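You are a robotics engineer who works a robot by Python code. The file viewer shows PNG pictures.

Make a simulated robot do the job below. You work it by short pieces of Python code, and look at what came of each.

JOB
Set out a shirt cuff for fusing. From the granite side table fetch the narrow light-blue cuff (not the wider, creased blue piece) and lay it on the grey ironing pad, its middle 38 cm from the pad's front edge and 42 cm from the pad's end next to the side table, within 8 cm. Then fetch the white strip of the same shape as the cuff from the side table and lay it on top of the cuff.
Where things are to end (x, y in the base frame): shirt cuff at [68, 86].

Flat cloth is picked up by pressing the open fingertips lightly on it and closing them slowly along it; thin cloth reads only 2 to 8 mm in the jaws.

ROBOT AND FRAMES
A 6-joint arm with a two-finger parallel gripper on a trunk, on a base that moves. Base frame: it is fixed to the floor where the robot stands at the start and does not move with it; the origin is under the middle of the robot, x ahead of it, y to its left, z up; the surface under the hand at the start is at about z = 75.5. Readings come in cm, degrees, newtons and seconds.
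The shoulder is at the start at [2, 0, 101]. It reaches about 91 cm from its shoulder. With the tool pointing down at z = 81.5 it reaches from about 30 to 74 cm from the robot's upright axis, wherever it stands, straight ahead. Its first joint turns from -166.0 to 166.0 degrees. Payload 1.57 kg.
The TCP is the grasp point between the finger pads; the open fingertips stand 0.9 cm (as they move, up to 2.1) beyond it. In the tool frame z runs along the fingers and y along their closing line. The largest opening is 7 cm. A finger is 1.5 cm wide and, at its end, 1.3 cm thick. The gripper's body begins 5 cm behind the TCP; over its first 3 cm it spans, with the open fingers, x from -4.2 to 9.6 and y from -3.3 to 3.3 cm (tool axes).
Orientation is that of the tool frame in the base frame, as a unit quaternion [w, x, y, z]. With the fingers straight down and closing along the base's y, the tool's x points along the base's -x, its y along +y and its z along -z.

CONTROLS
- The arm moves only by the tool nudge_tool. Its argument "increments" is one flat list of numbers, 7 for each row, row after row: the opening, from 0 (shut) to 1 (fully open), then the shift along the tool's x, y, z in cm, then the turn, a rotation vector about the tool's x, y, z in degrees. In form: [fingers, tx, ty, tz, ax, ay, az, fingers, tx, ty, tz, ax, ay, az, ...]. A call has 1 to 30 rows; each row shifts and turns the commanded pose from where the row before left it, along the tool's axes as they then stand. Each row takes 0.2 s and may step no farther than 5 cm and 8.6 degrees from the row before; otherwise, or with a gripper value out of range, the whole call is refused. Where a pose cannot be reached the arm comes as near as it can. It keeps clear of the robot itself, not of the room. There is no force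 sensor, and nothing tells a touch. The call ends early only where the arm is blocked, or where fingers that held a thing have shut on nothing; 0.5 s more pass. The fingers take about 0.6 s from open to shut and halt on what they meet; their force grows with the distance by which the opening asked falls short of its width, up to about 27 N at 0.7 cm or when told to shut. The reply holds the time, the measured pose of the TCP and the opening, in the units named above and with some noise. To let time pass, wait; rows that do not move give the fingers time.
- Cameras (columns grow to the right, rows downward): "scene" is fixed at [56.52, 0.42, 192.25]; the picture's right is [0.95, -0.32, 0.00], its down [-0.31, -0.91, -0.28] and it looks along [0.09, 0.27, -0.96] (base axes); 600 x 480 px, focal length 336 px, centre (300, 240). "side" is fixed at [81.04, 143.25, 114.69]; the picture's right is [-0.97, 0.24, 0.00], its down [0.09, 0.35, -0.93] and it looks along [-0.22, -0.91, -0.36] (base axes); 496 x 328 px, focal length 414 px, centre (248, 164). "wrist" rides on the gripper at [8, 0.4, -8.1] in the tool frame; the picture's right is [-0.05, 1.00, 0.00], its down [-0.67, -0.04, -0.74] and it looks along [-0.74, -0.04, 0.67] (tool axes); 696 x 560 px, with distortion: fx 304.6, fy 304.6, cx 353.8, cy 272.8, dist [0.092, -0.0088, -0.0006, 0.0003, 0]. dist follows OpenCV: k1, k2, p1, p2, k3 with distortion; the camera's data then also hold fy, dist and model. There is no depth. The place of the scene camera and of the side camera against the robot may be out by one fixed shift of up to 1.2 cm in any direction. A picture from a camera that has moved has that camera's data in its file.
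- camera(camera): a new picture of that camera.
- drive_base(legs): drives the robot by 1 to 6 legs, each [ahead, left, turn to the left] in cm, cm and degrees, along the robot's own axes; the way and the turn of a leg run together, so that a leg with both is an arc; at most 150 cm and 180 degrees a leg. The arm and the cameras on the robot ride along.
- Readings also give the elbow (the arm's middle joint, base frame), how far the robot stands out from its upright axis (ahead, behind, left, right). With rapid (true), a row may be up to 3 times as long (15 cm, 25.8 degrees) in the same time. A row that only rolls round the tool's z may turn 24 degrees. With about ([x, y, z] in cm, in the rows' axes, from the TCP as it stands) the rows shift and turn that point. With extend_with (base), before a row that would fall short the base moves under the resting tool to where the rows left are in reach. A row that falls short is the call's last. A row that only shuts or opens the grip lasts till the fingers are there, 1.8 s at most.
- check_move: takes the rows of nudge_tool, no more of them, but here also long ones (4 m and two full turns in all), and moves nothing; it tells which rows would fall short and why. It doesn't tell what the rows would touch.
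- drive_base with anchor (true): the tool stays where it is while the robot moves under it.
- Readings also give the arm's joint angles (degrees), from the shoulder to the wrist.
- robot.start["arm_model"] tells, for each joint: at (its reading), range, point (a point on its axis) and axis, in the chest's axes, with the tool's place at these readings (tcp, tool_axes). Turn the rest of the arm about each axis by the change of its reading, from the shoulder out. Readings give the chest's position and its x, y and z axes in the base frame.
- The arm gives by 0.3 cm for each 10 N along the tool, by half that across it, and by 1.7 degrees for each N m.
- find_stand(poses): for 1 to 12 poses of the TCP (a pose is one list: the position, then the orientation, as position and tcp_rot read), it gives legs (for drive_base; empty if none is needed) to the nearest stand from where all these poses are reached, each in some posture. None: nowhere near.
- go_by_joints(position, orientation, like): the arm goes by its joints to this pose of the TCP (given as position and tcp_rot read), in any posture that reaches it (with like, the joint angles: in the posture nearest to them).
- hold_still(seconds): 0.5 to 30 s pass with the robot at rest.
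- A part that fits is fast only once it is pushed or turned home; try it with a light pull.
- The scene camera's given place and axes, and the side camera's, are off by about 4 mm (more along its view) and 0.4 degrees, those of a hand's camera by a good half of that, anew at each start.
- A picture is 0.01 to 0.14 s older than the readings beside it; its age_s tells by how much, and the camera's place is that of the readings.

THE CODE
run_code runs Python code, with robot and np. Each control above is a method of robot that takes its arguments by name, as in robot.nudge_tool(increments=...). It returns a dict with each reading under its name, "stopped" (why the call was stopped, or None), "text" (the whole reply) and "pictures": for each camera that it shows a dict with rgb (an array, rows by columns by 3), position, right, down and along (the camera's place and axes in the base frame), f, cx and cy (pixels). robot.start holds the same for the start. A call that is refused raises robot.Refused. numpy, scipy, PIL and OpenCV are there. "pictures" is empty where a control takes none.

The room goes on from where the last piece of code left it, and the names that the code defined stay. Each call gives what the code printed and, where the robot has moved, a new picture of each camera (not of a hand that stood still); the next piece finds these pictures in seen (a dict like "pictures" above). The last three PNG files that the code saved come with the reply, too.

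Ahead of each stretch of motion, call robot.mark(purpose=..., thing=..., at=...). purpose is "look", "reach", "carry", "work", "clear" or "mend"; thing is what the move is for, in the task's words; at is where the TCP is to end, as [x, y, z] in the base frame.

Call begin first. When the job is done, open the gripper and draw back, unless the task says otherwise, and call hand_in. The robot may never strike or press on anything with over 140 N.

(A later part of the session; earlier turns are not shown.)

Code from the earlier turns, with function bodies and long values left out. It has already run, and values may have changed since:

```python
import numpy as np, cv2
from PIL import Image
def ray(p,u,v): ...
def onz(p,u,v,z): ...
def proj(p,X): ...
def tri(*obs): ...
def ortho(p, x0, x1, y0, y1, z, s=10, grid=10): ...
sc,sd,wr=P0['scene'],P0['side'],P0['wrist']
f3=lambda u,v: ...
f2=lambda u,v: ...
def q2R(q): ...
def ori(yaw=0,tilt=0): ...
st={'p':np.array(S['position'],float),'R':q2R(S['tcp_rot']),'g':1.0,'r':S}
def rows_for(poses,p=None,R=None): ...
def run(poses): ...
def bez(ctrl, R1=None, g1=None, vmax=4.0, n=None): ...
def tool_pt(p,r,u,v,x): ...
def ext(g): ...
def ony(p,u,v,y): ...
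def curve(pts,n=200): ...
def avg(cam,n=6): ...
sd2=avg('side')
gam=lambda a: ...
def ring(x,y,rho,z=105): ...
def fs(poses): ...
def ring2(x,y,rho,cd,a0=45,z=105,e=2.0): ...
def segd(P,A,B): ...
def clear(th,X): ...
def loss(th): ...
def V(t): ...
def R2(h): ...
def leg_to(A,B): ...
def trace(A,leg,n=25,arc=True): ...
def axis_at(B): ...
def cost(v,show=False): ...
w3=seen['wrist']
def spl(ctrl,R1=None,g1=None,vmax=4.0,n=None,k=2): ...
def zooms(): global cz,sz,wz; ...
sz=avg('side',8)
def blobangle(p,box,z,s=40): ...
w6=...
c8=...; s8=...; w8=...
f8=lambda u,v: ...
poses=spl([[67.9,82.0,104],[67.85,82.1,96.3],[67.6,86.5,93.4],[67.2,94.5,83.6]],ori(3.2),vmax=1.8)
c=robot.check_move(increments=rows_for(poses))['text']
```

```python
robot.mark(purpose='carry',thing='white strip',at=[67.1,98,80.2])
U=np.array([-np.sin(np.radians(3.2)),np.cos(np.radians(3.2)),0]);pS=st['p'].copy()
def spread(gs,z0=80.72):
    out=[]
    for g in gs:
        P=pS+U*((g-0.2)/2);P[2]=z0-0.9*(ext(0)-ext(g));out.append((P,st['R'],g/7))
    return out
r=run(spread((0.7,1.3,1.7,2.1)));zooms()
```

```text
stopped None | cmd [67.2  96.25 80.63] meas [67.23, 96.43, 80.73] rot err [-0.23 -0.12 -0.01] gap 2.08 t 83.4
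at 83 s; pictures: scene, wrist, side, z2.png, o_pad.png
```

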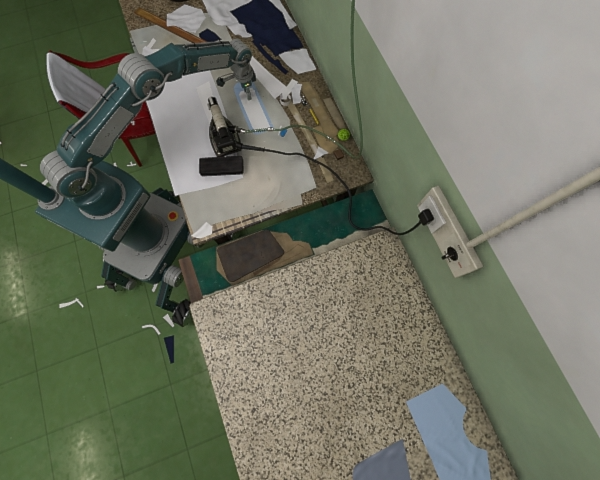

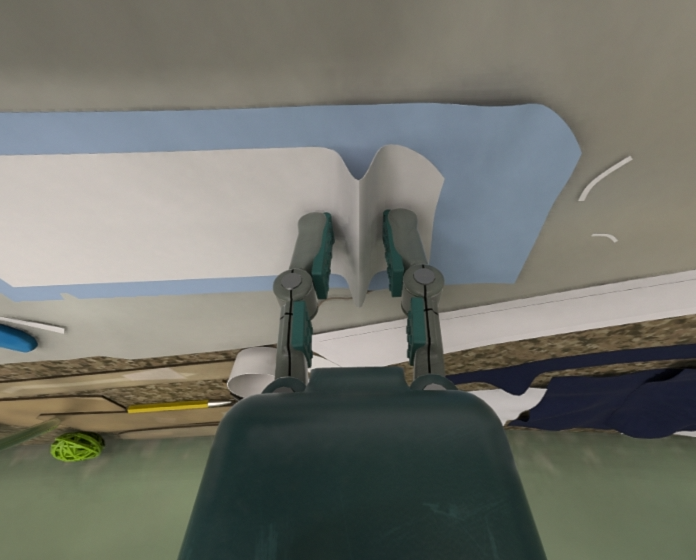

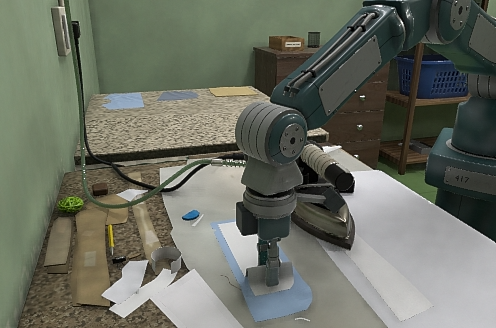

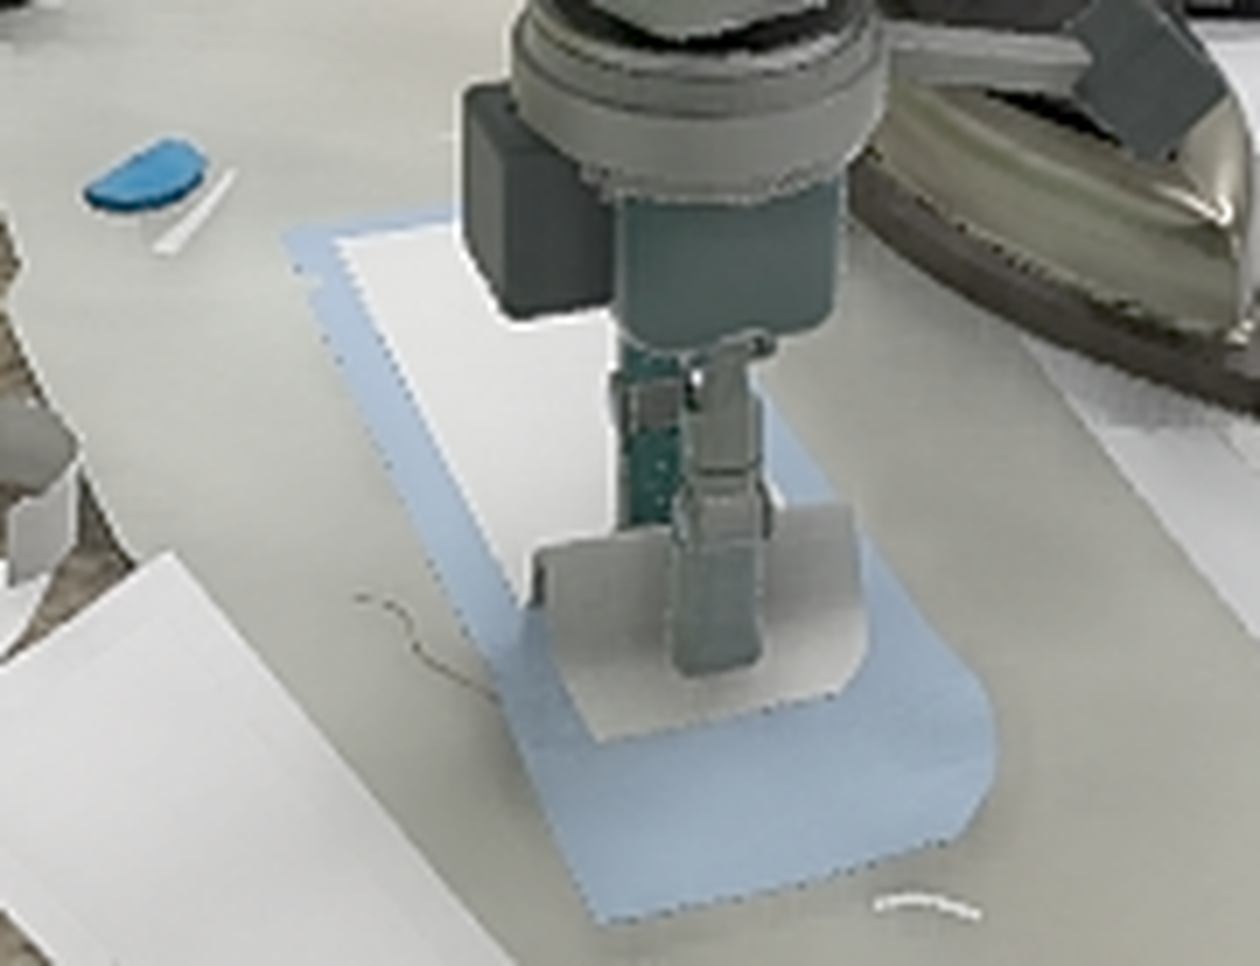

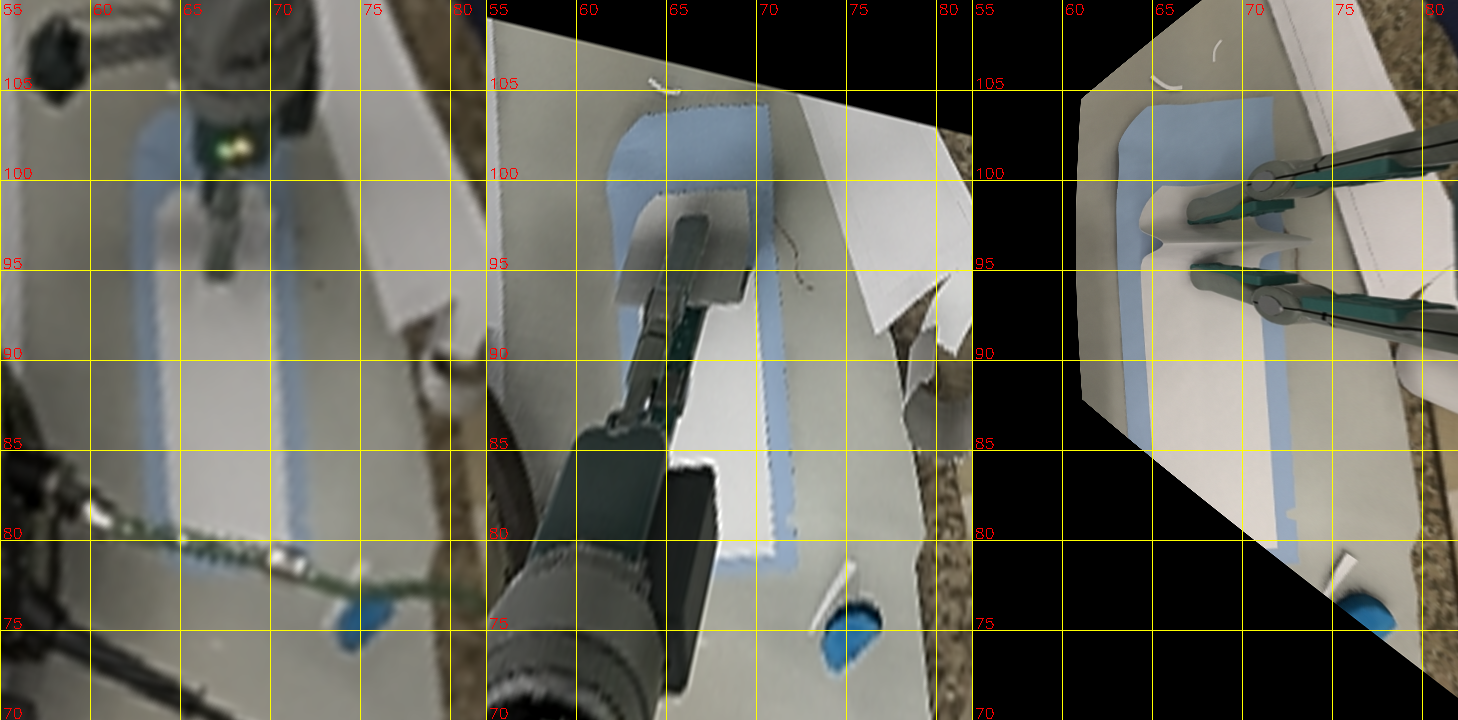

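```python
r=run(spread((2.6,3.1,3.6,4.1,4.6,5.05,5.5),z0=80.68));zooms()
```

```text
stopped None | cmd [67.1  97.95 80.04] meas [67.16, 98.19, 80.22] rot err [-0.34 -0.01  0.34] gap 5.52 t 85.0
at 85 s; pictures: scene, wrist, side, z2.png, o_pad.png
```

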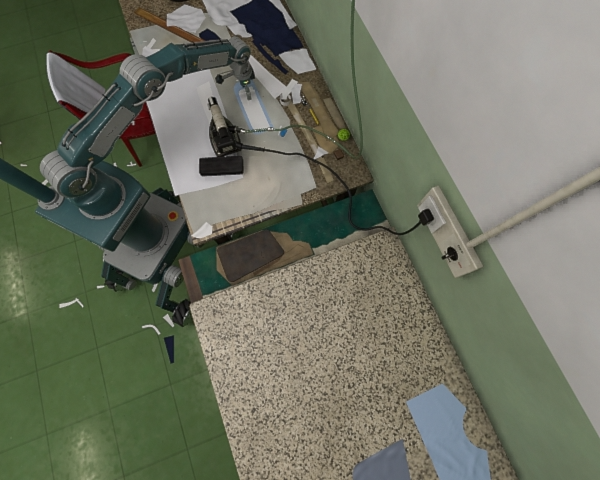

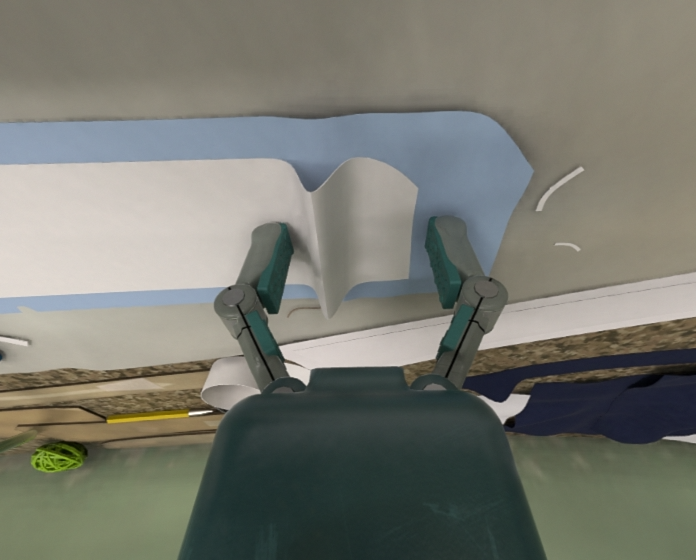

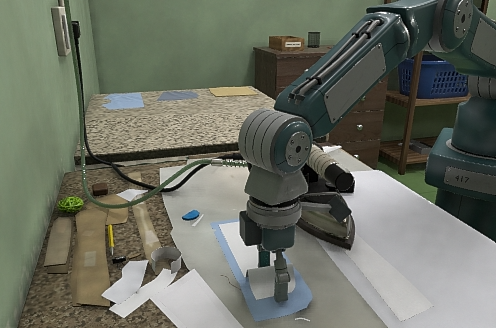

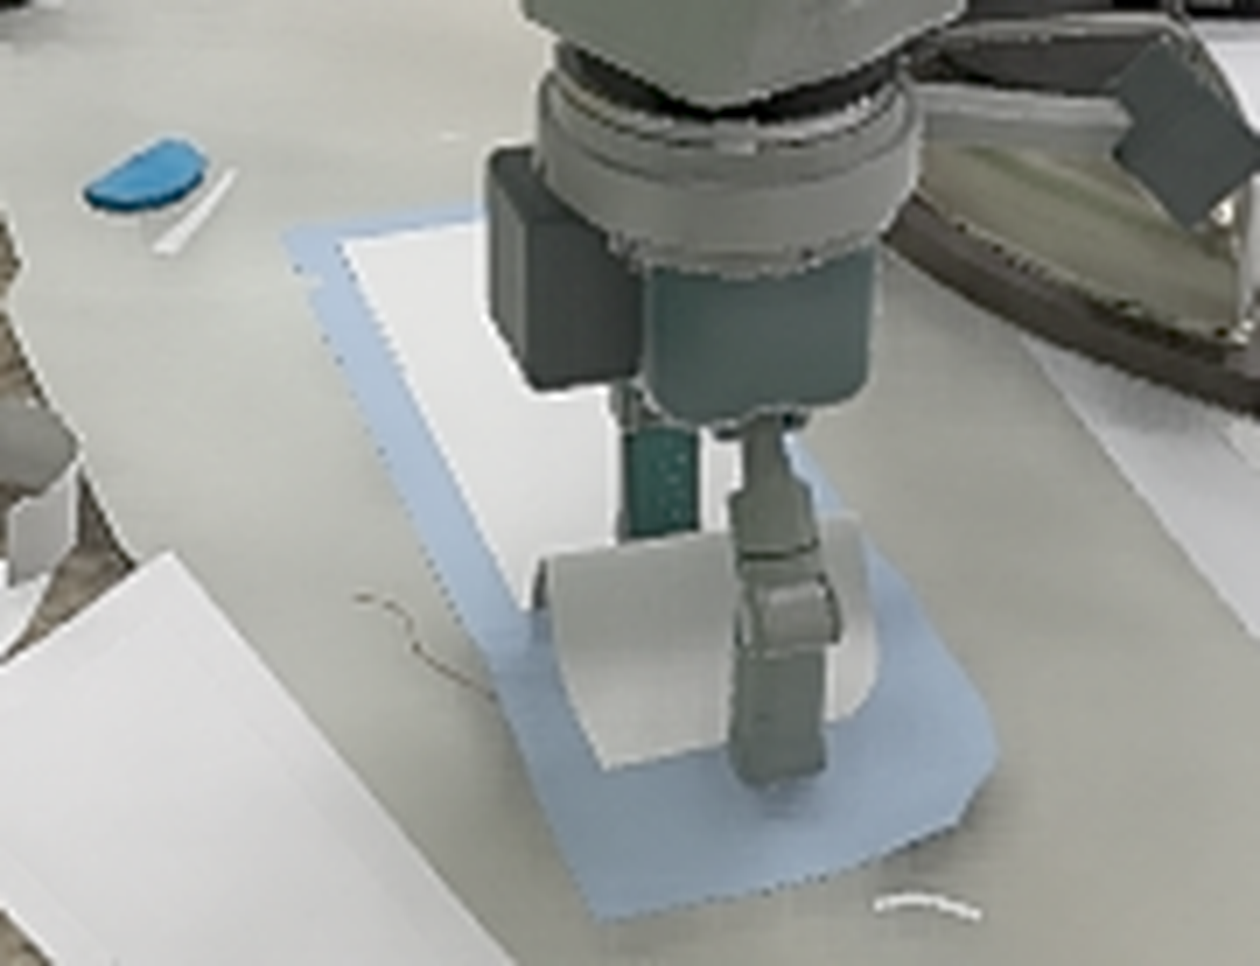

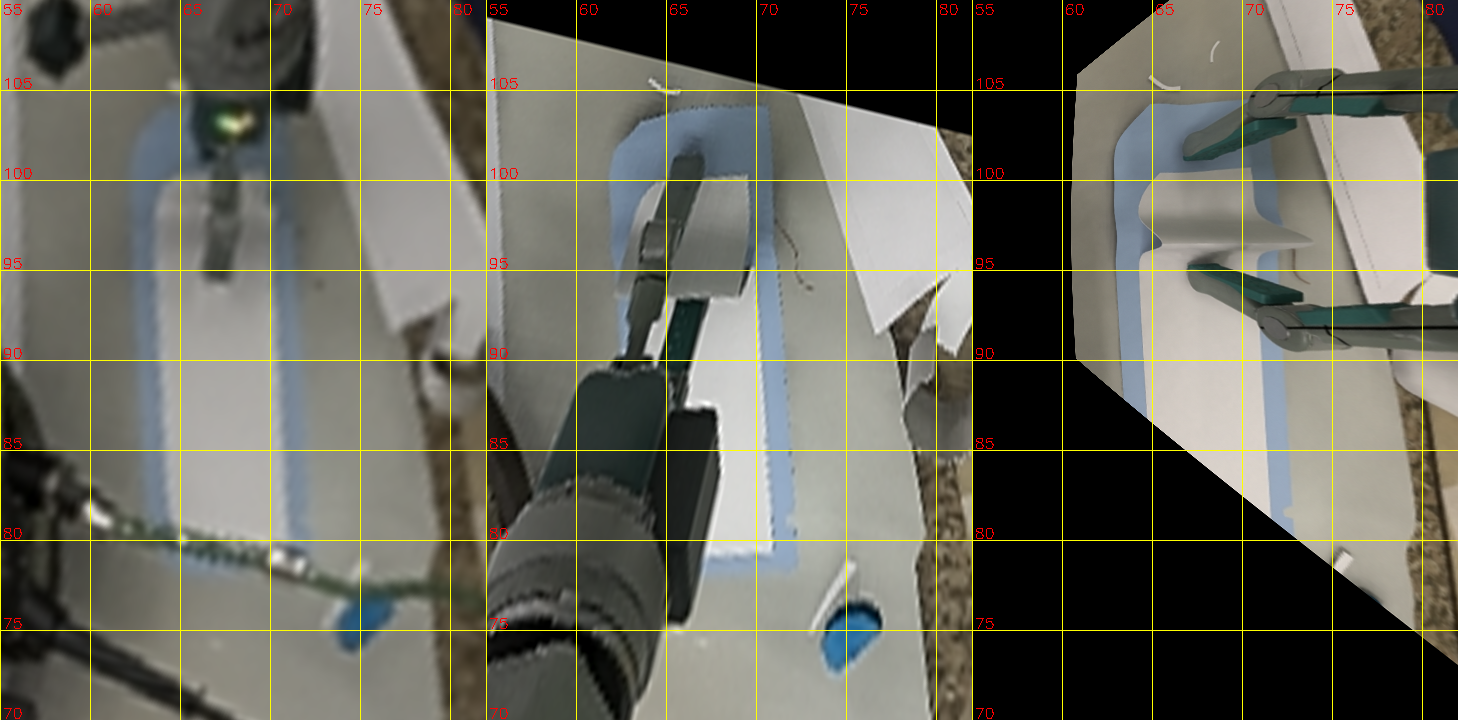

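```python
robot.mark(purpose='mend',thing='white strip',at=[67.1,98.2,80.1])
def at(g,z):
    P=pS+U*((g-0.2)/2);P[2]=z;return (P,st['R'],g/7)
poses=[at(5.5,80.5),at(5.5,80.9),at(4.6,81.2),at(3.7,81.35),at(3.0,81.35),at(3.0,81.0),at(3.0,80.6),at(3.0,80.28),at(3.0,80.28)]
poses+=[at(g,80.28-0.95*(ext(3.0)-ext(g))) for g in (3.4,3.8,4.2)]
r=run(poses);zooms()
```

```text
stopped None | cmd [67.14 97.3  80.09] meas [67.13, 97.4, 80.44] rot err [-0.1  -0.35 -0.01] gap 4.23 t 87.6
at 88 s; pictures: scene, wrist, side, z2.png, o_pad.png
```

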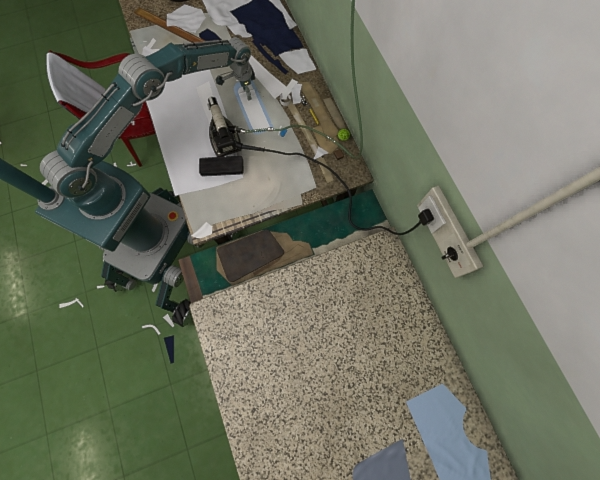

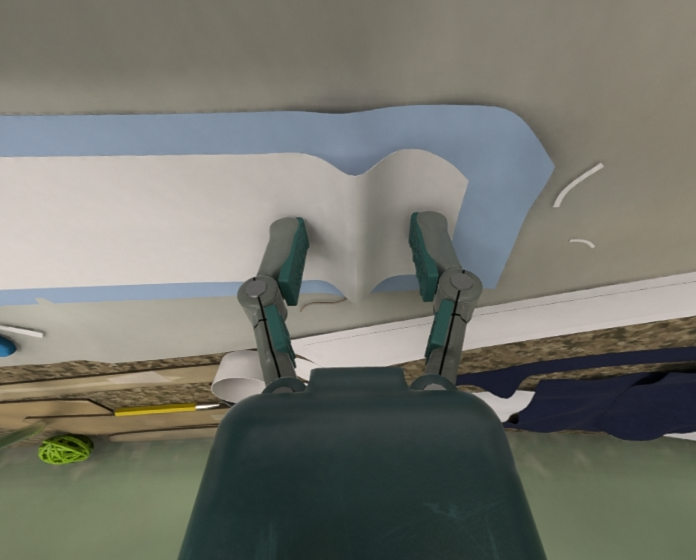

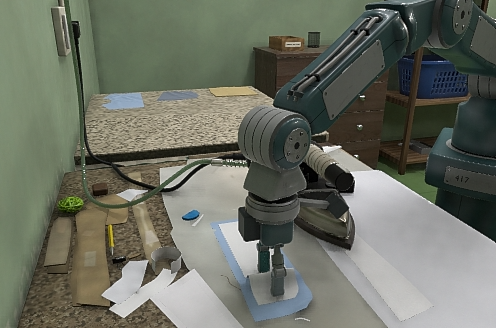

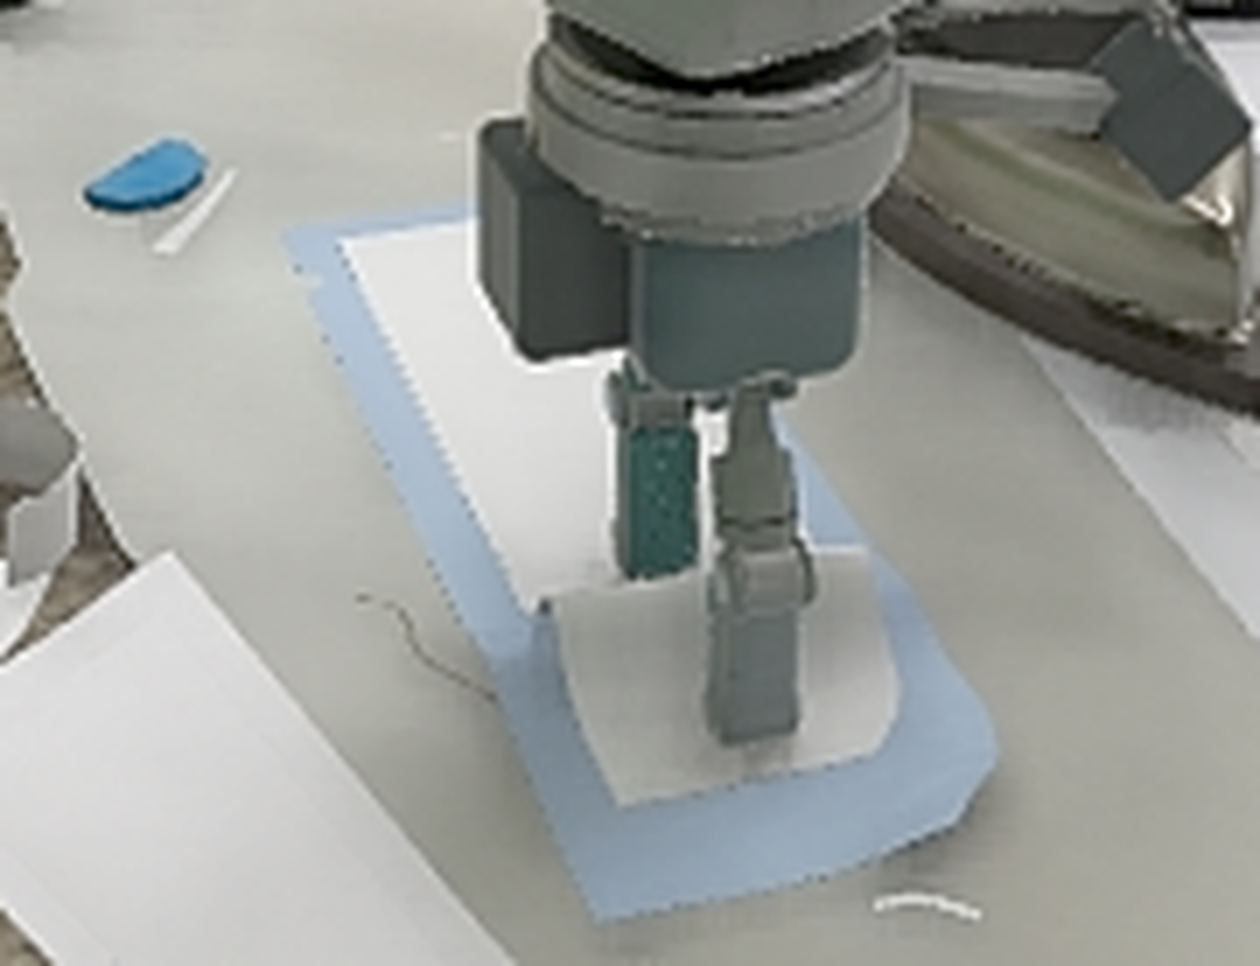

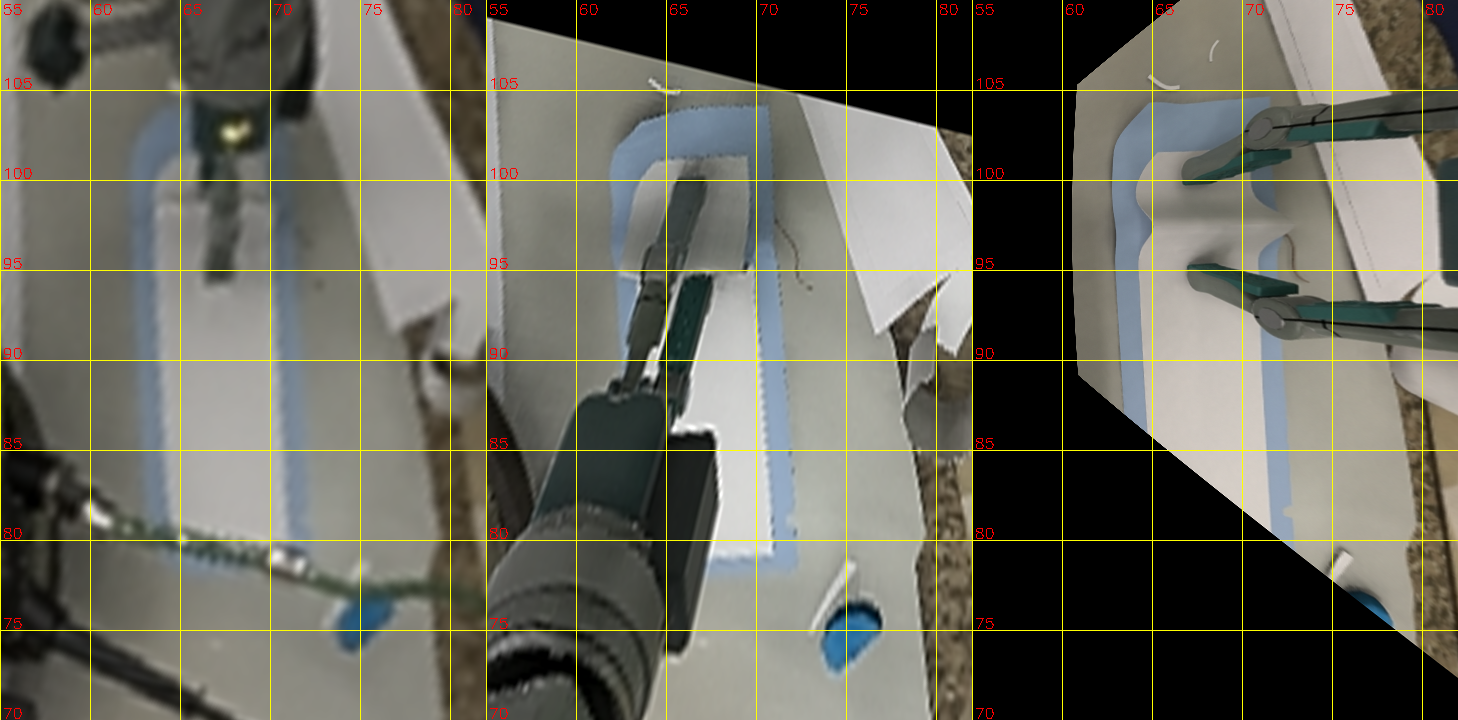

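```python
r=run([at(g,80.28-0.95*(ext(3.0)-ext(g))) for g in (4.6,5.0,5.4,5.8,5.8)]);zooms()
```

```text
stopped None | cmd [67.09 98.1  79.72] meas [67.09, 98.29, 80.07] rot err [-0.11 -0.12  0.22] gap 5.81 t 88.9
at 89 s; pictures: scene, wrist, side, z2.png, o_pad.png
```

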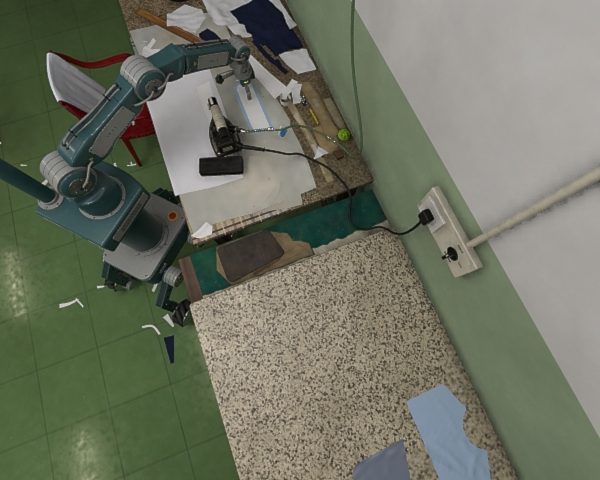

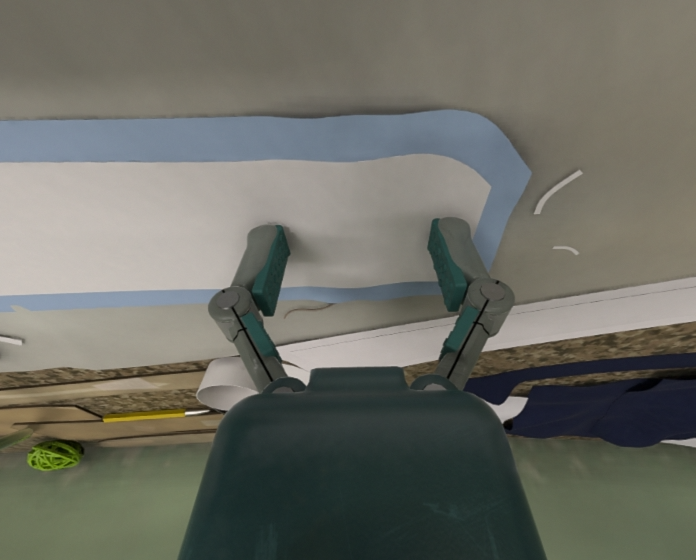

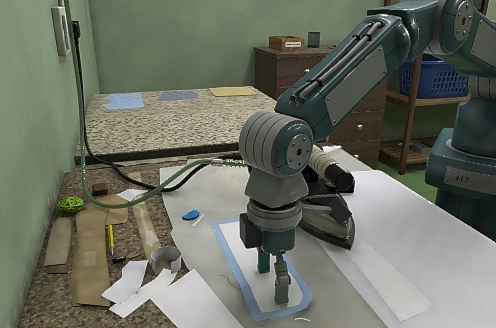

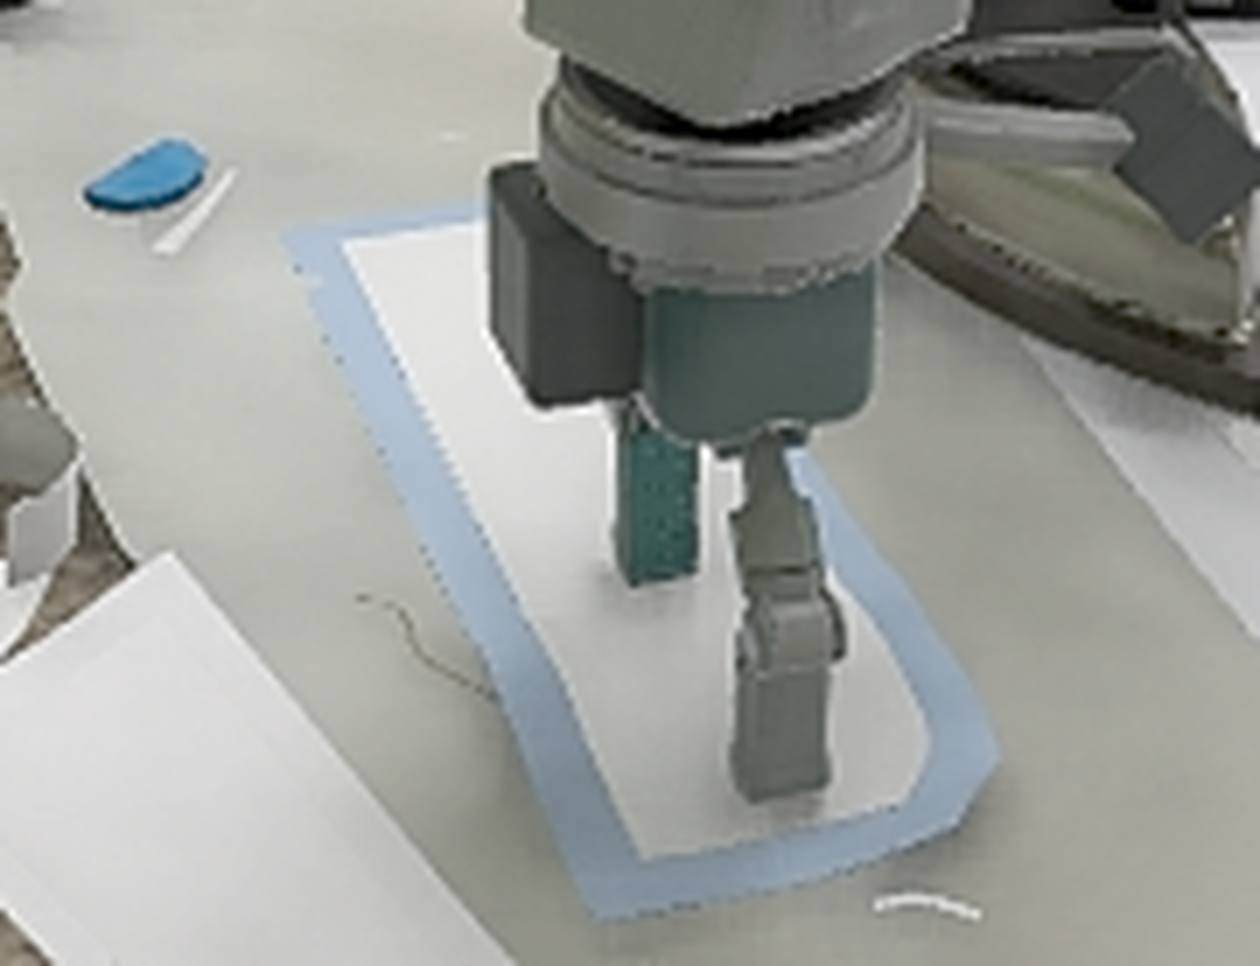

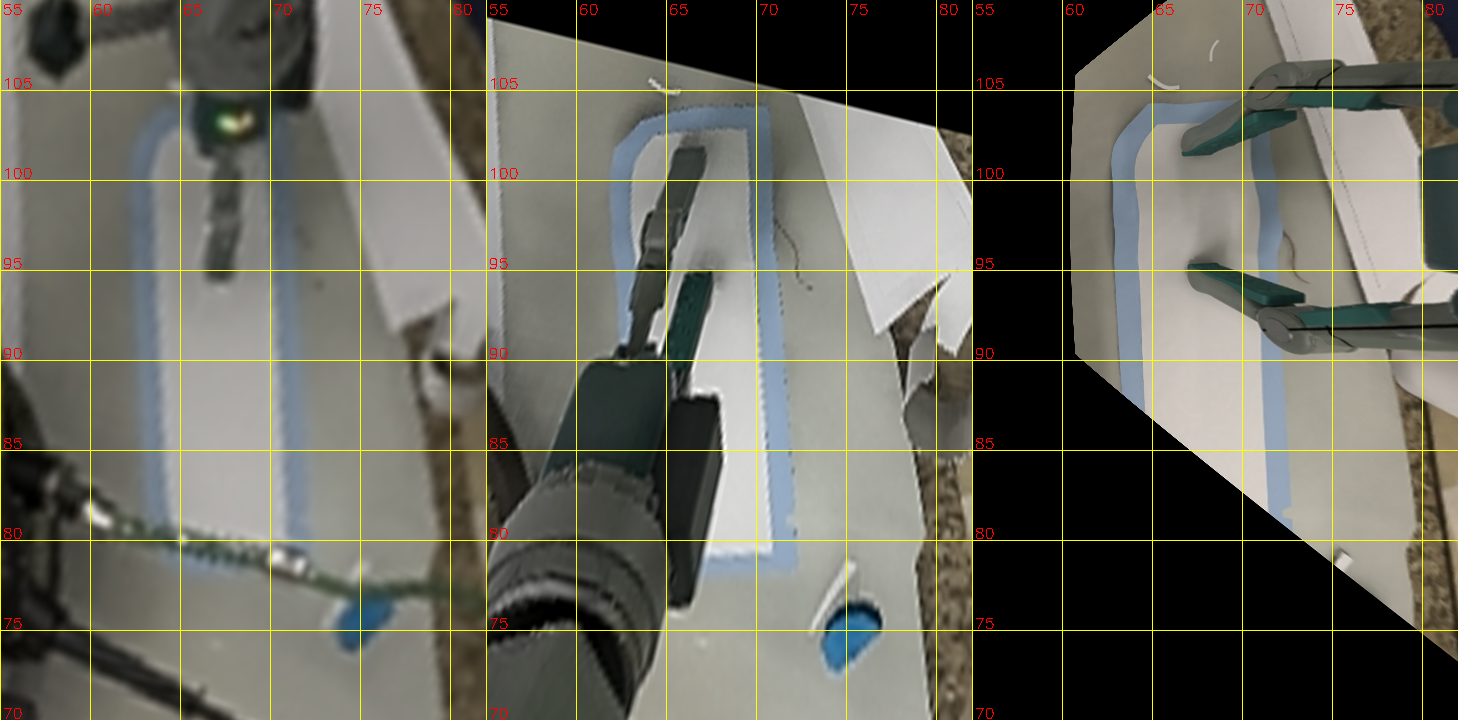

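```python
p0=st['p'].copy();g0=st['g']
poses=spl([p0+[0,0,10],[66,96,102],[57,86,105]],st['R'],1,vmax=3.5)
poses=[(P,Q,g0 if P[2]<82.5 else min(1,g0+(P[2]-82.5)/40)) for P,Q,g in poses]
c=robot.check_move(increments=rows_for(poses))['text'];print(c)
if 'every row' in c:
    robot.mark(purpose='clear',thing='white strip',at=[57,86,105])
    r=run(poses);zooms()
    print('scrap',blobangle(sz,[72.6,79,72,81],78.3))
    Image.fromarray(np.vstack([np.hstack([sc['rgb'],cz['rgb']]),np.hstack([cv2.resize(sd['rgb'],(600,397)),cv2.resize(sz['rgb'],(600,397))])])).save('z1.png')
```

```text
every row is in reach
stopped None | cmd [ 57.  86. 105.] meas [56.84, 86.09, 104.96] rot err [ 0.    0.   -0.01] gap 7.02 t 92.1
scrap (array([74.29, 77.14]), np.float64(58.2), array([75.3 , 78.78]), array([72.96, 75.  ]))
at 92 s; pictures: scene, wrist, side, z2.png, o_pad.png, z1.png
```

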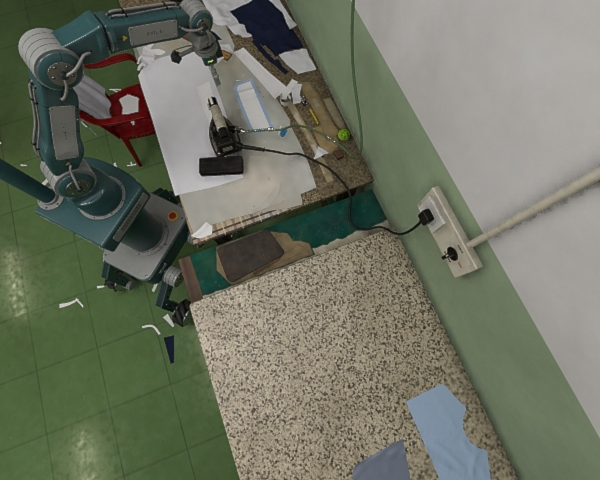

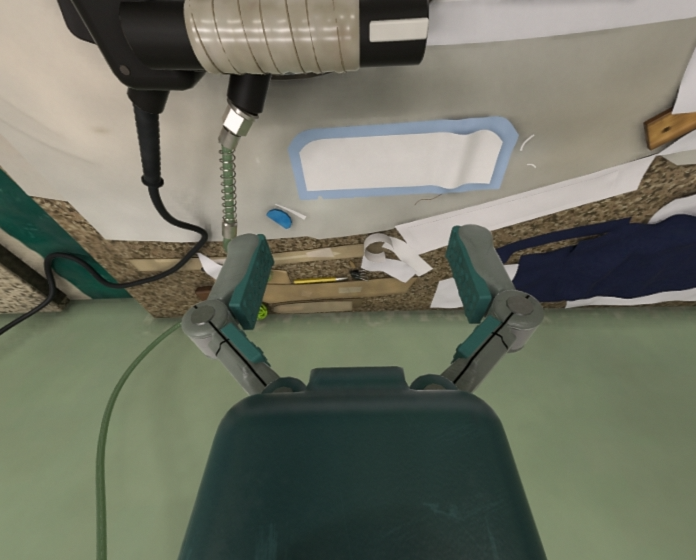

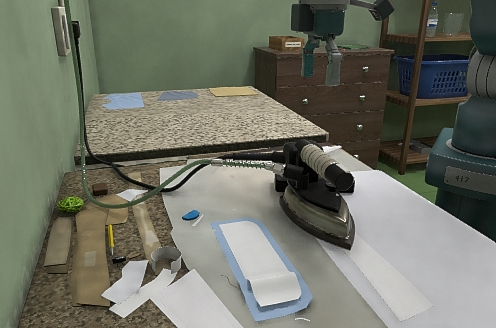

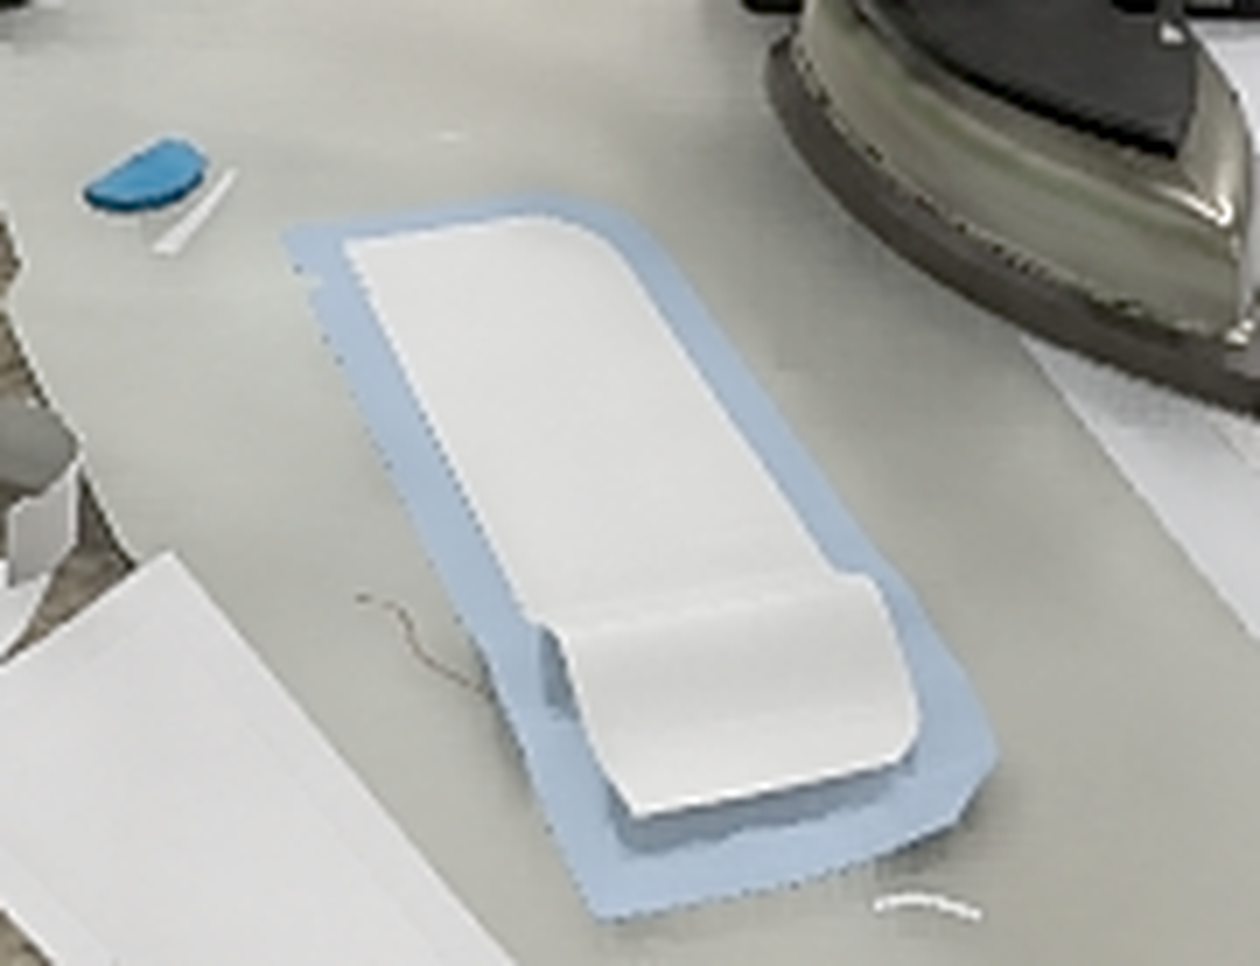

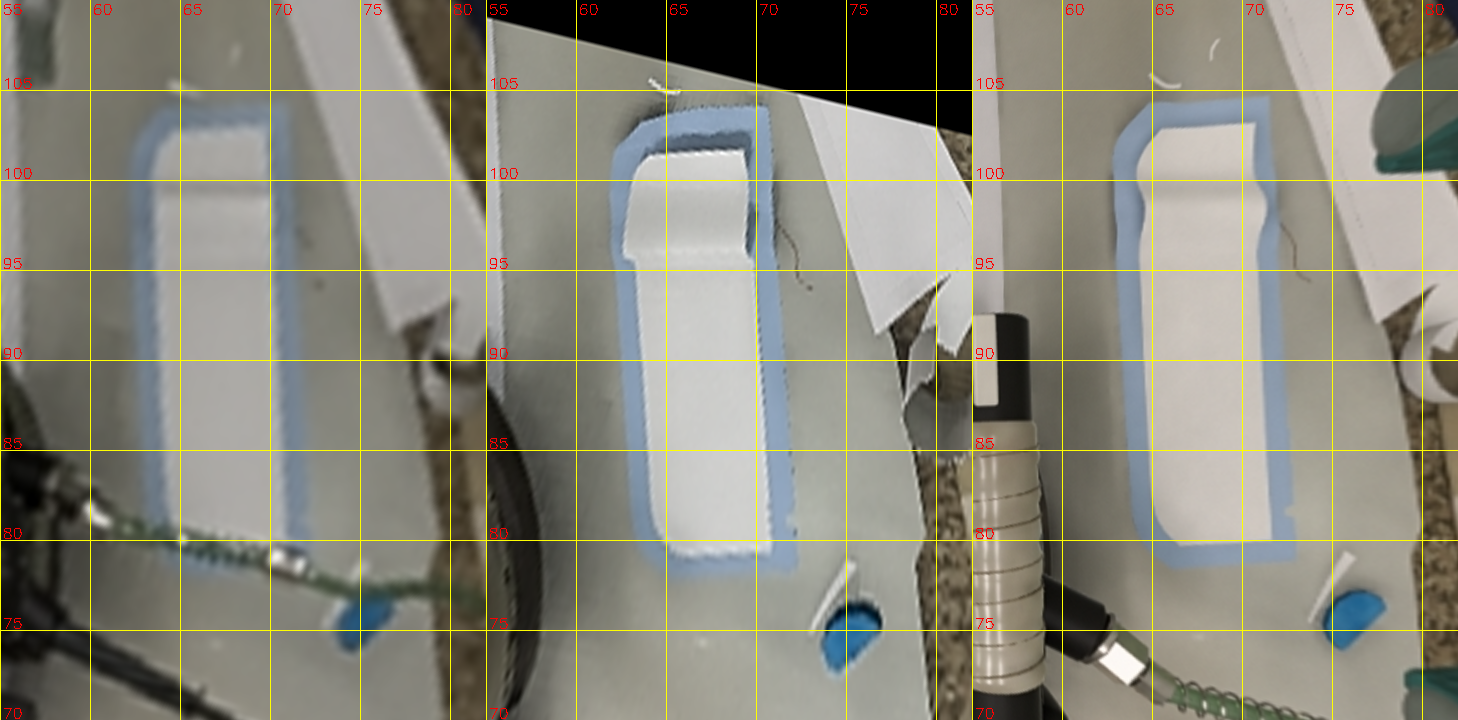

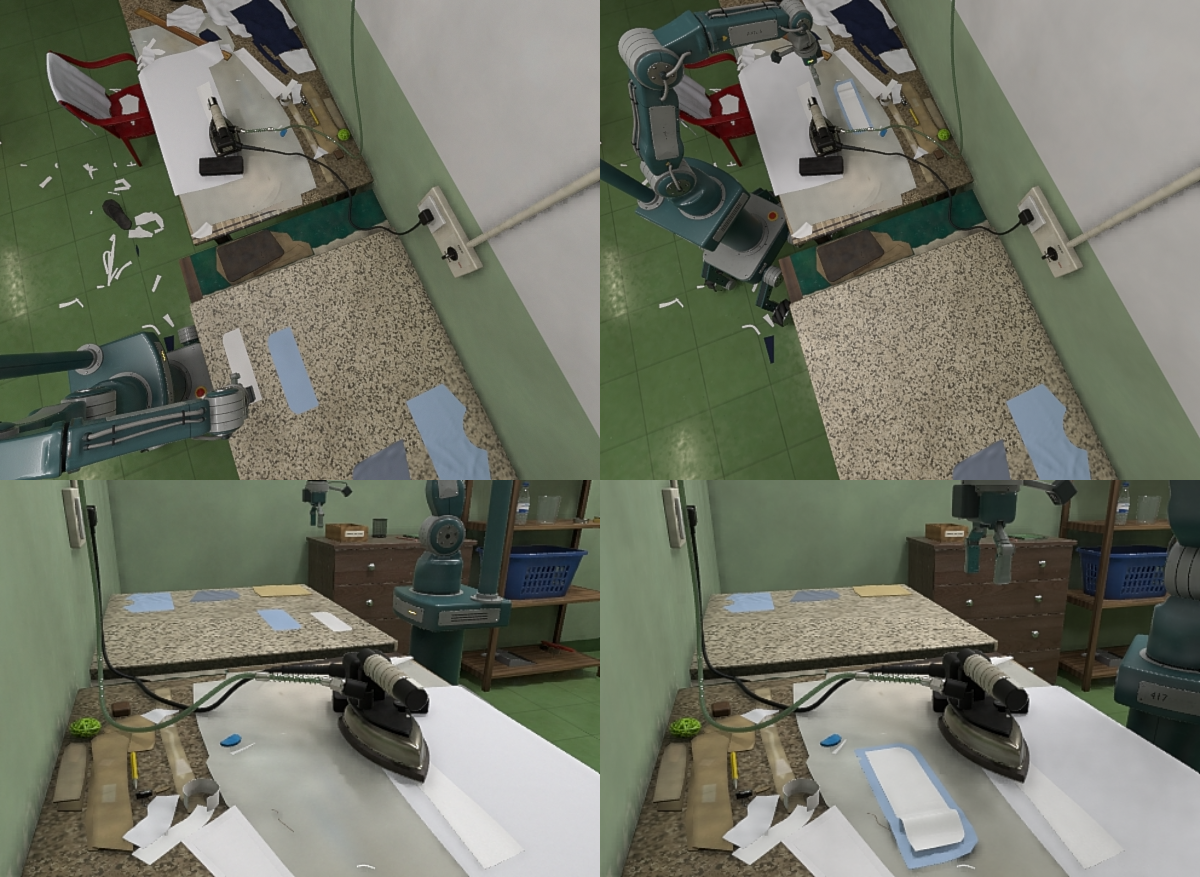

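```python
box=[71,79.,73,81]
print('scrap before (wrist)',blobangle(w3,[71,78.5,74,81],78.6));print('scrap now (wrist)',blobangle(wz,[73.2,78.5,74,81],78.6))
Image.fromarray(np.hstack([ortho(p,*box,78.6,60,1) for p in (w3,wz)])).save('z1.png')
im=ortho(wz,60,75,74,108,78.6,20,0).astype(int)
m=((im[...,2]-im[...,0])>25).astype(np.uint8);n,lab,stt,_=cv2.connectedComponentsWithStats(m);k=1+np.argmax(stt[1:,4])
pts=np.argwhere(lab==k)[:,::-1].astype(np.float32);(cx,cy),(a,b),an=cv2.minAreaRect(pts)
C=np.array([60+cx/20,108-cy/20]);print('cuff middle',C.round(1),'size',a/20,b/20,'off',np.linalg.norm(C-[68,86]).round(1))
f7=lambda u,v:(170+(u+.5)/7-.5,190+(v+.5)/7-.5)
print('ridge top',tri((wz,453,188),(sz,*f7(560,634))),'flat corner',tri((wz,307,191),(sz,*f7(343,243))))
```

```text
scrap before (wrist) (array([75.28, 78.86]), np.float64(28.0), array([76.11, 79.3 ]), array([74.26, 78.31]))
scrap now (wrist) (array([75.06, 77.96]), np.float64(57.2), array([75.91, 79.27]), array([73.55, 75.62]))
cuff middle [67.7 91.5] size 25.53571014404297 8.843024444580077 off 5.5
ridge top (array([70.04, 98.37, 80.16]), [0.19, 0.19]) flat corner (array([71.14, 80.25, 78.95]), [0.23, 0.23])
at 92 s; pictures: z1.png
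```

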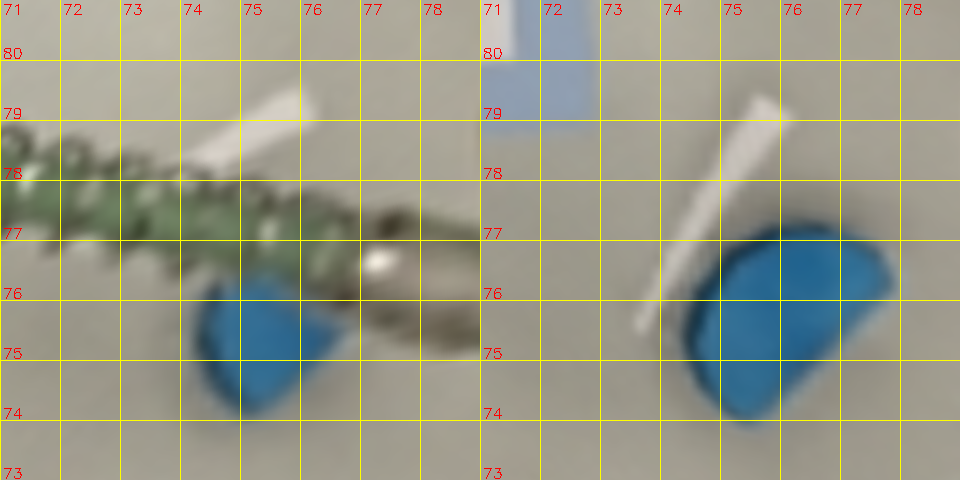

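```python
from scipy.optimize import minimize
from scipy.ndimage import map_coordinates, gaussian_filter
# outline of the scrap as it lies now, from the wrist picture
tb=[72.5,77.5,74.5,80.5];s=60
T=ortho(wz,*tb,78.6,s,0).astype(float).min(2);bg=np.median(T);top=np.percentile(T,99.3)
M=(T>(bg+top)/2-4).astype(np.uint8);n,lab,stt,_=cv2.connectedComponentsWithStats(M);M=(lab==1+np.argmax(stt[1:,4])).astype(float);M=gaussian_filter(M,1.5)
c0=np.array([75.06,77.96])
def fit(p,z,x0,valid,blur):
    uv=proj(p,[[x,y,z] for x in (71,77.5) for y in (74,81)]);u0,v0=np.floor(uv.min(0)).astype(int);u1,v1=np.ceil(uv.max(0)).astype(int);k=5
    us=u0-.5+(np.arange((u1-u0)*k)+.5)/k;vs=v0-.5+(np.arange((v1-v0)*k)+.5)/k
    G=np.array([[onz(p,u,v,z)[:2] for u in us] for v in vs]);Gc=G[2::k,2::k]
    I=p['rgb'][v0:v1,u0:u1].astype(float).mean(2);ok=valid(Gc[...,0],Gc[...,1])
    def f(x):
        Q=(G-c0-x[:2])@R2(x[2]*20)+c0
        m=map_coordinates(M,[(tb[3]-Q[...,1])*s,(Q[...,0]-tb[0])*s],order=1);m=gaussian_filter(m,blur*k)[2::k,2::k]
        Am=np.stack([m[ok],np.ones(ok.sum()),Gc[...,0][ok],Gc[...,1][ok]],1);c=np.linalg.lstsq(Am,I[ok],rcond=None)[0];return np.sqrt(np.mean((Am@c-I[ok])**2))
    x0=np.array(x0,float);res=minimize(f,x0,method='Nelder-Mead',options=dict(initial_simplex=np.vstack([x0,x0+0.15*np.eye(3)])));return res.x[:2].round(2),round(res.x[2]*20,1),round(res.fun,2)
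vs_=lambda x,y:(np.hypot(x-75.4,y-75.1)>2.0)&(x>71.3)&(x<77)&(y>74.5)&(y<80.3)
print('side before',fit(sd2,78.3,[-.9,-.1,-1.3],vs_,.45),fit(sd,78.3,[-.9,-.1,-1.3],vs_,.45))
print('side now',fit(sz,78.3,[-.7,-.7,0],lambda x,y:vs_(x,y)&(x>72.7),.45))
print('wrist before',fit(w3,78.6,[-.4,.5,-1.35],lambda x,y:(y>78.5-0.25*(x-74))&(x>73.8)&(x<77.3)&(y<80.6),.5))
vw=lambda x,y:(np.hypot(x-76.2,y-75.7)>1.95)&(x>73.3)&(x<77.3)&(y>75)&(y<80.6)
print('wrist now',fit(wz,78.6,[0,0,0],vw,.5),fit(w6,78.6,[0,0,0],vw,.5))
```

```text
side before (array([-0.78,  0.03]), np.float64(-25.6), np.float64(8.43)) (array([-0.78,  0.03]), np.float64(-25.5), np.float64(8.49))
side now (array([-0.62, -0.58]), np.float64(0.5), np.float64(8.95))
wrist before (array([-0.31,  0.56]), np.float64(-25.7), np.float64(2.97))
wrist now (array([-0.01, -0.02]), np.float64(-0.3), np.float64(5.38)) (array([ 0.08, -0.11]), np.float64(-0.1), np.float64(4.34))
at 92 s; pictures: none, as the robot has not moved
```

Request:
hand_in()

```text
Handed in.
```

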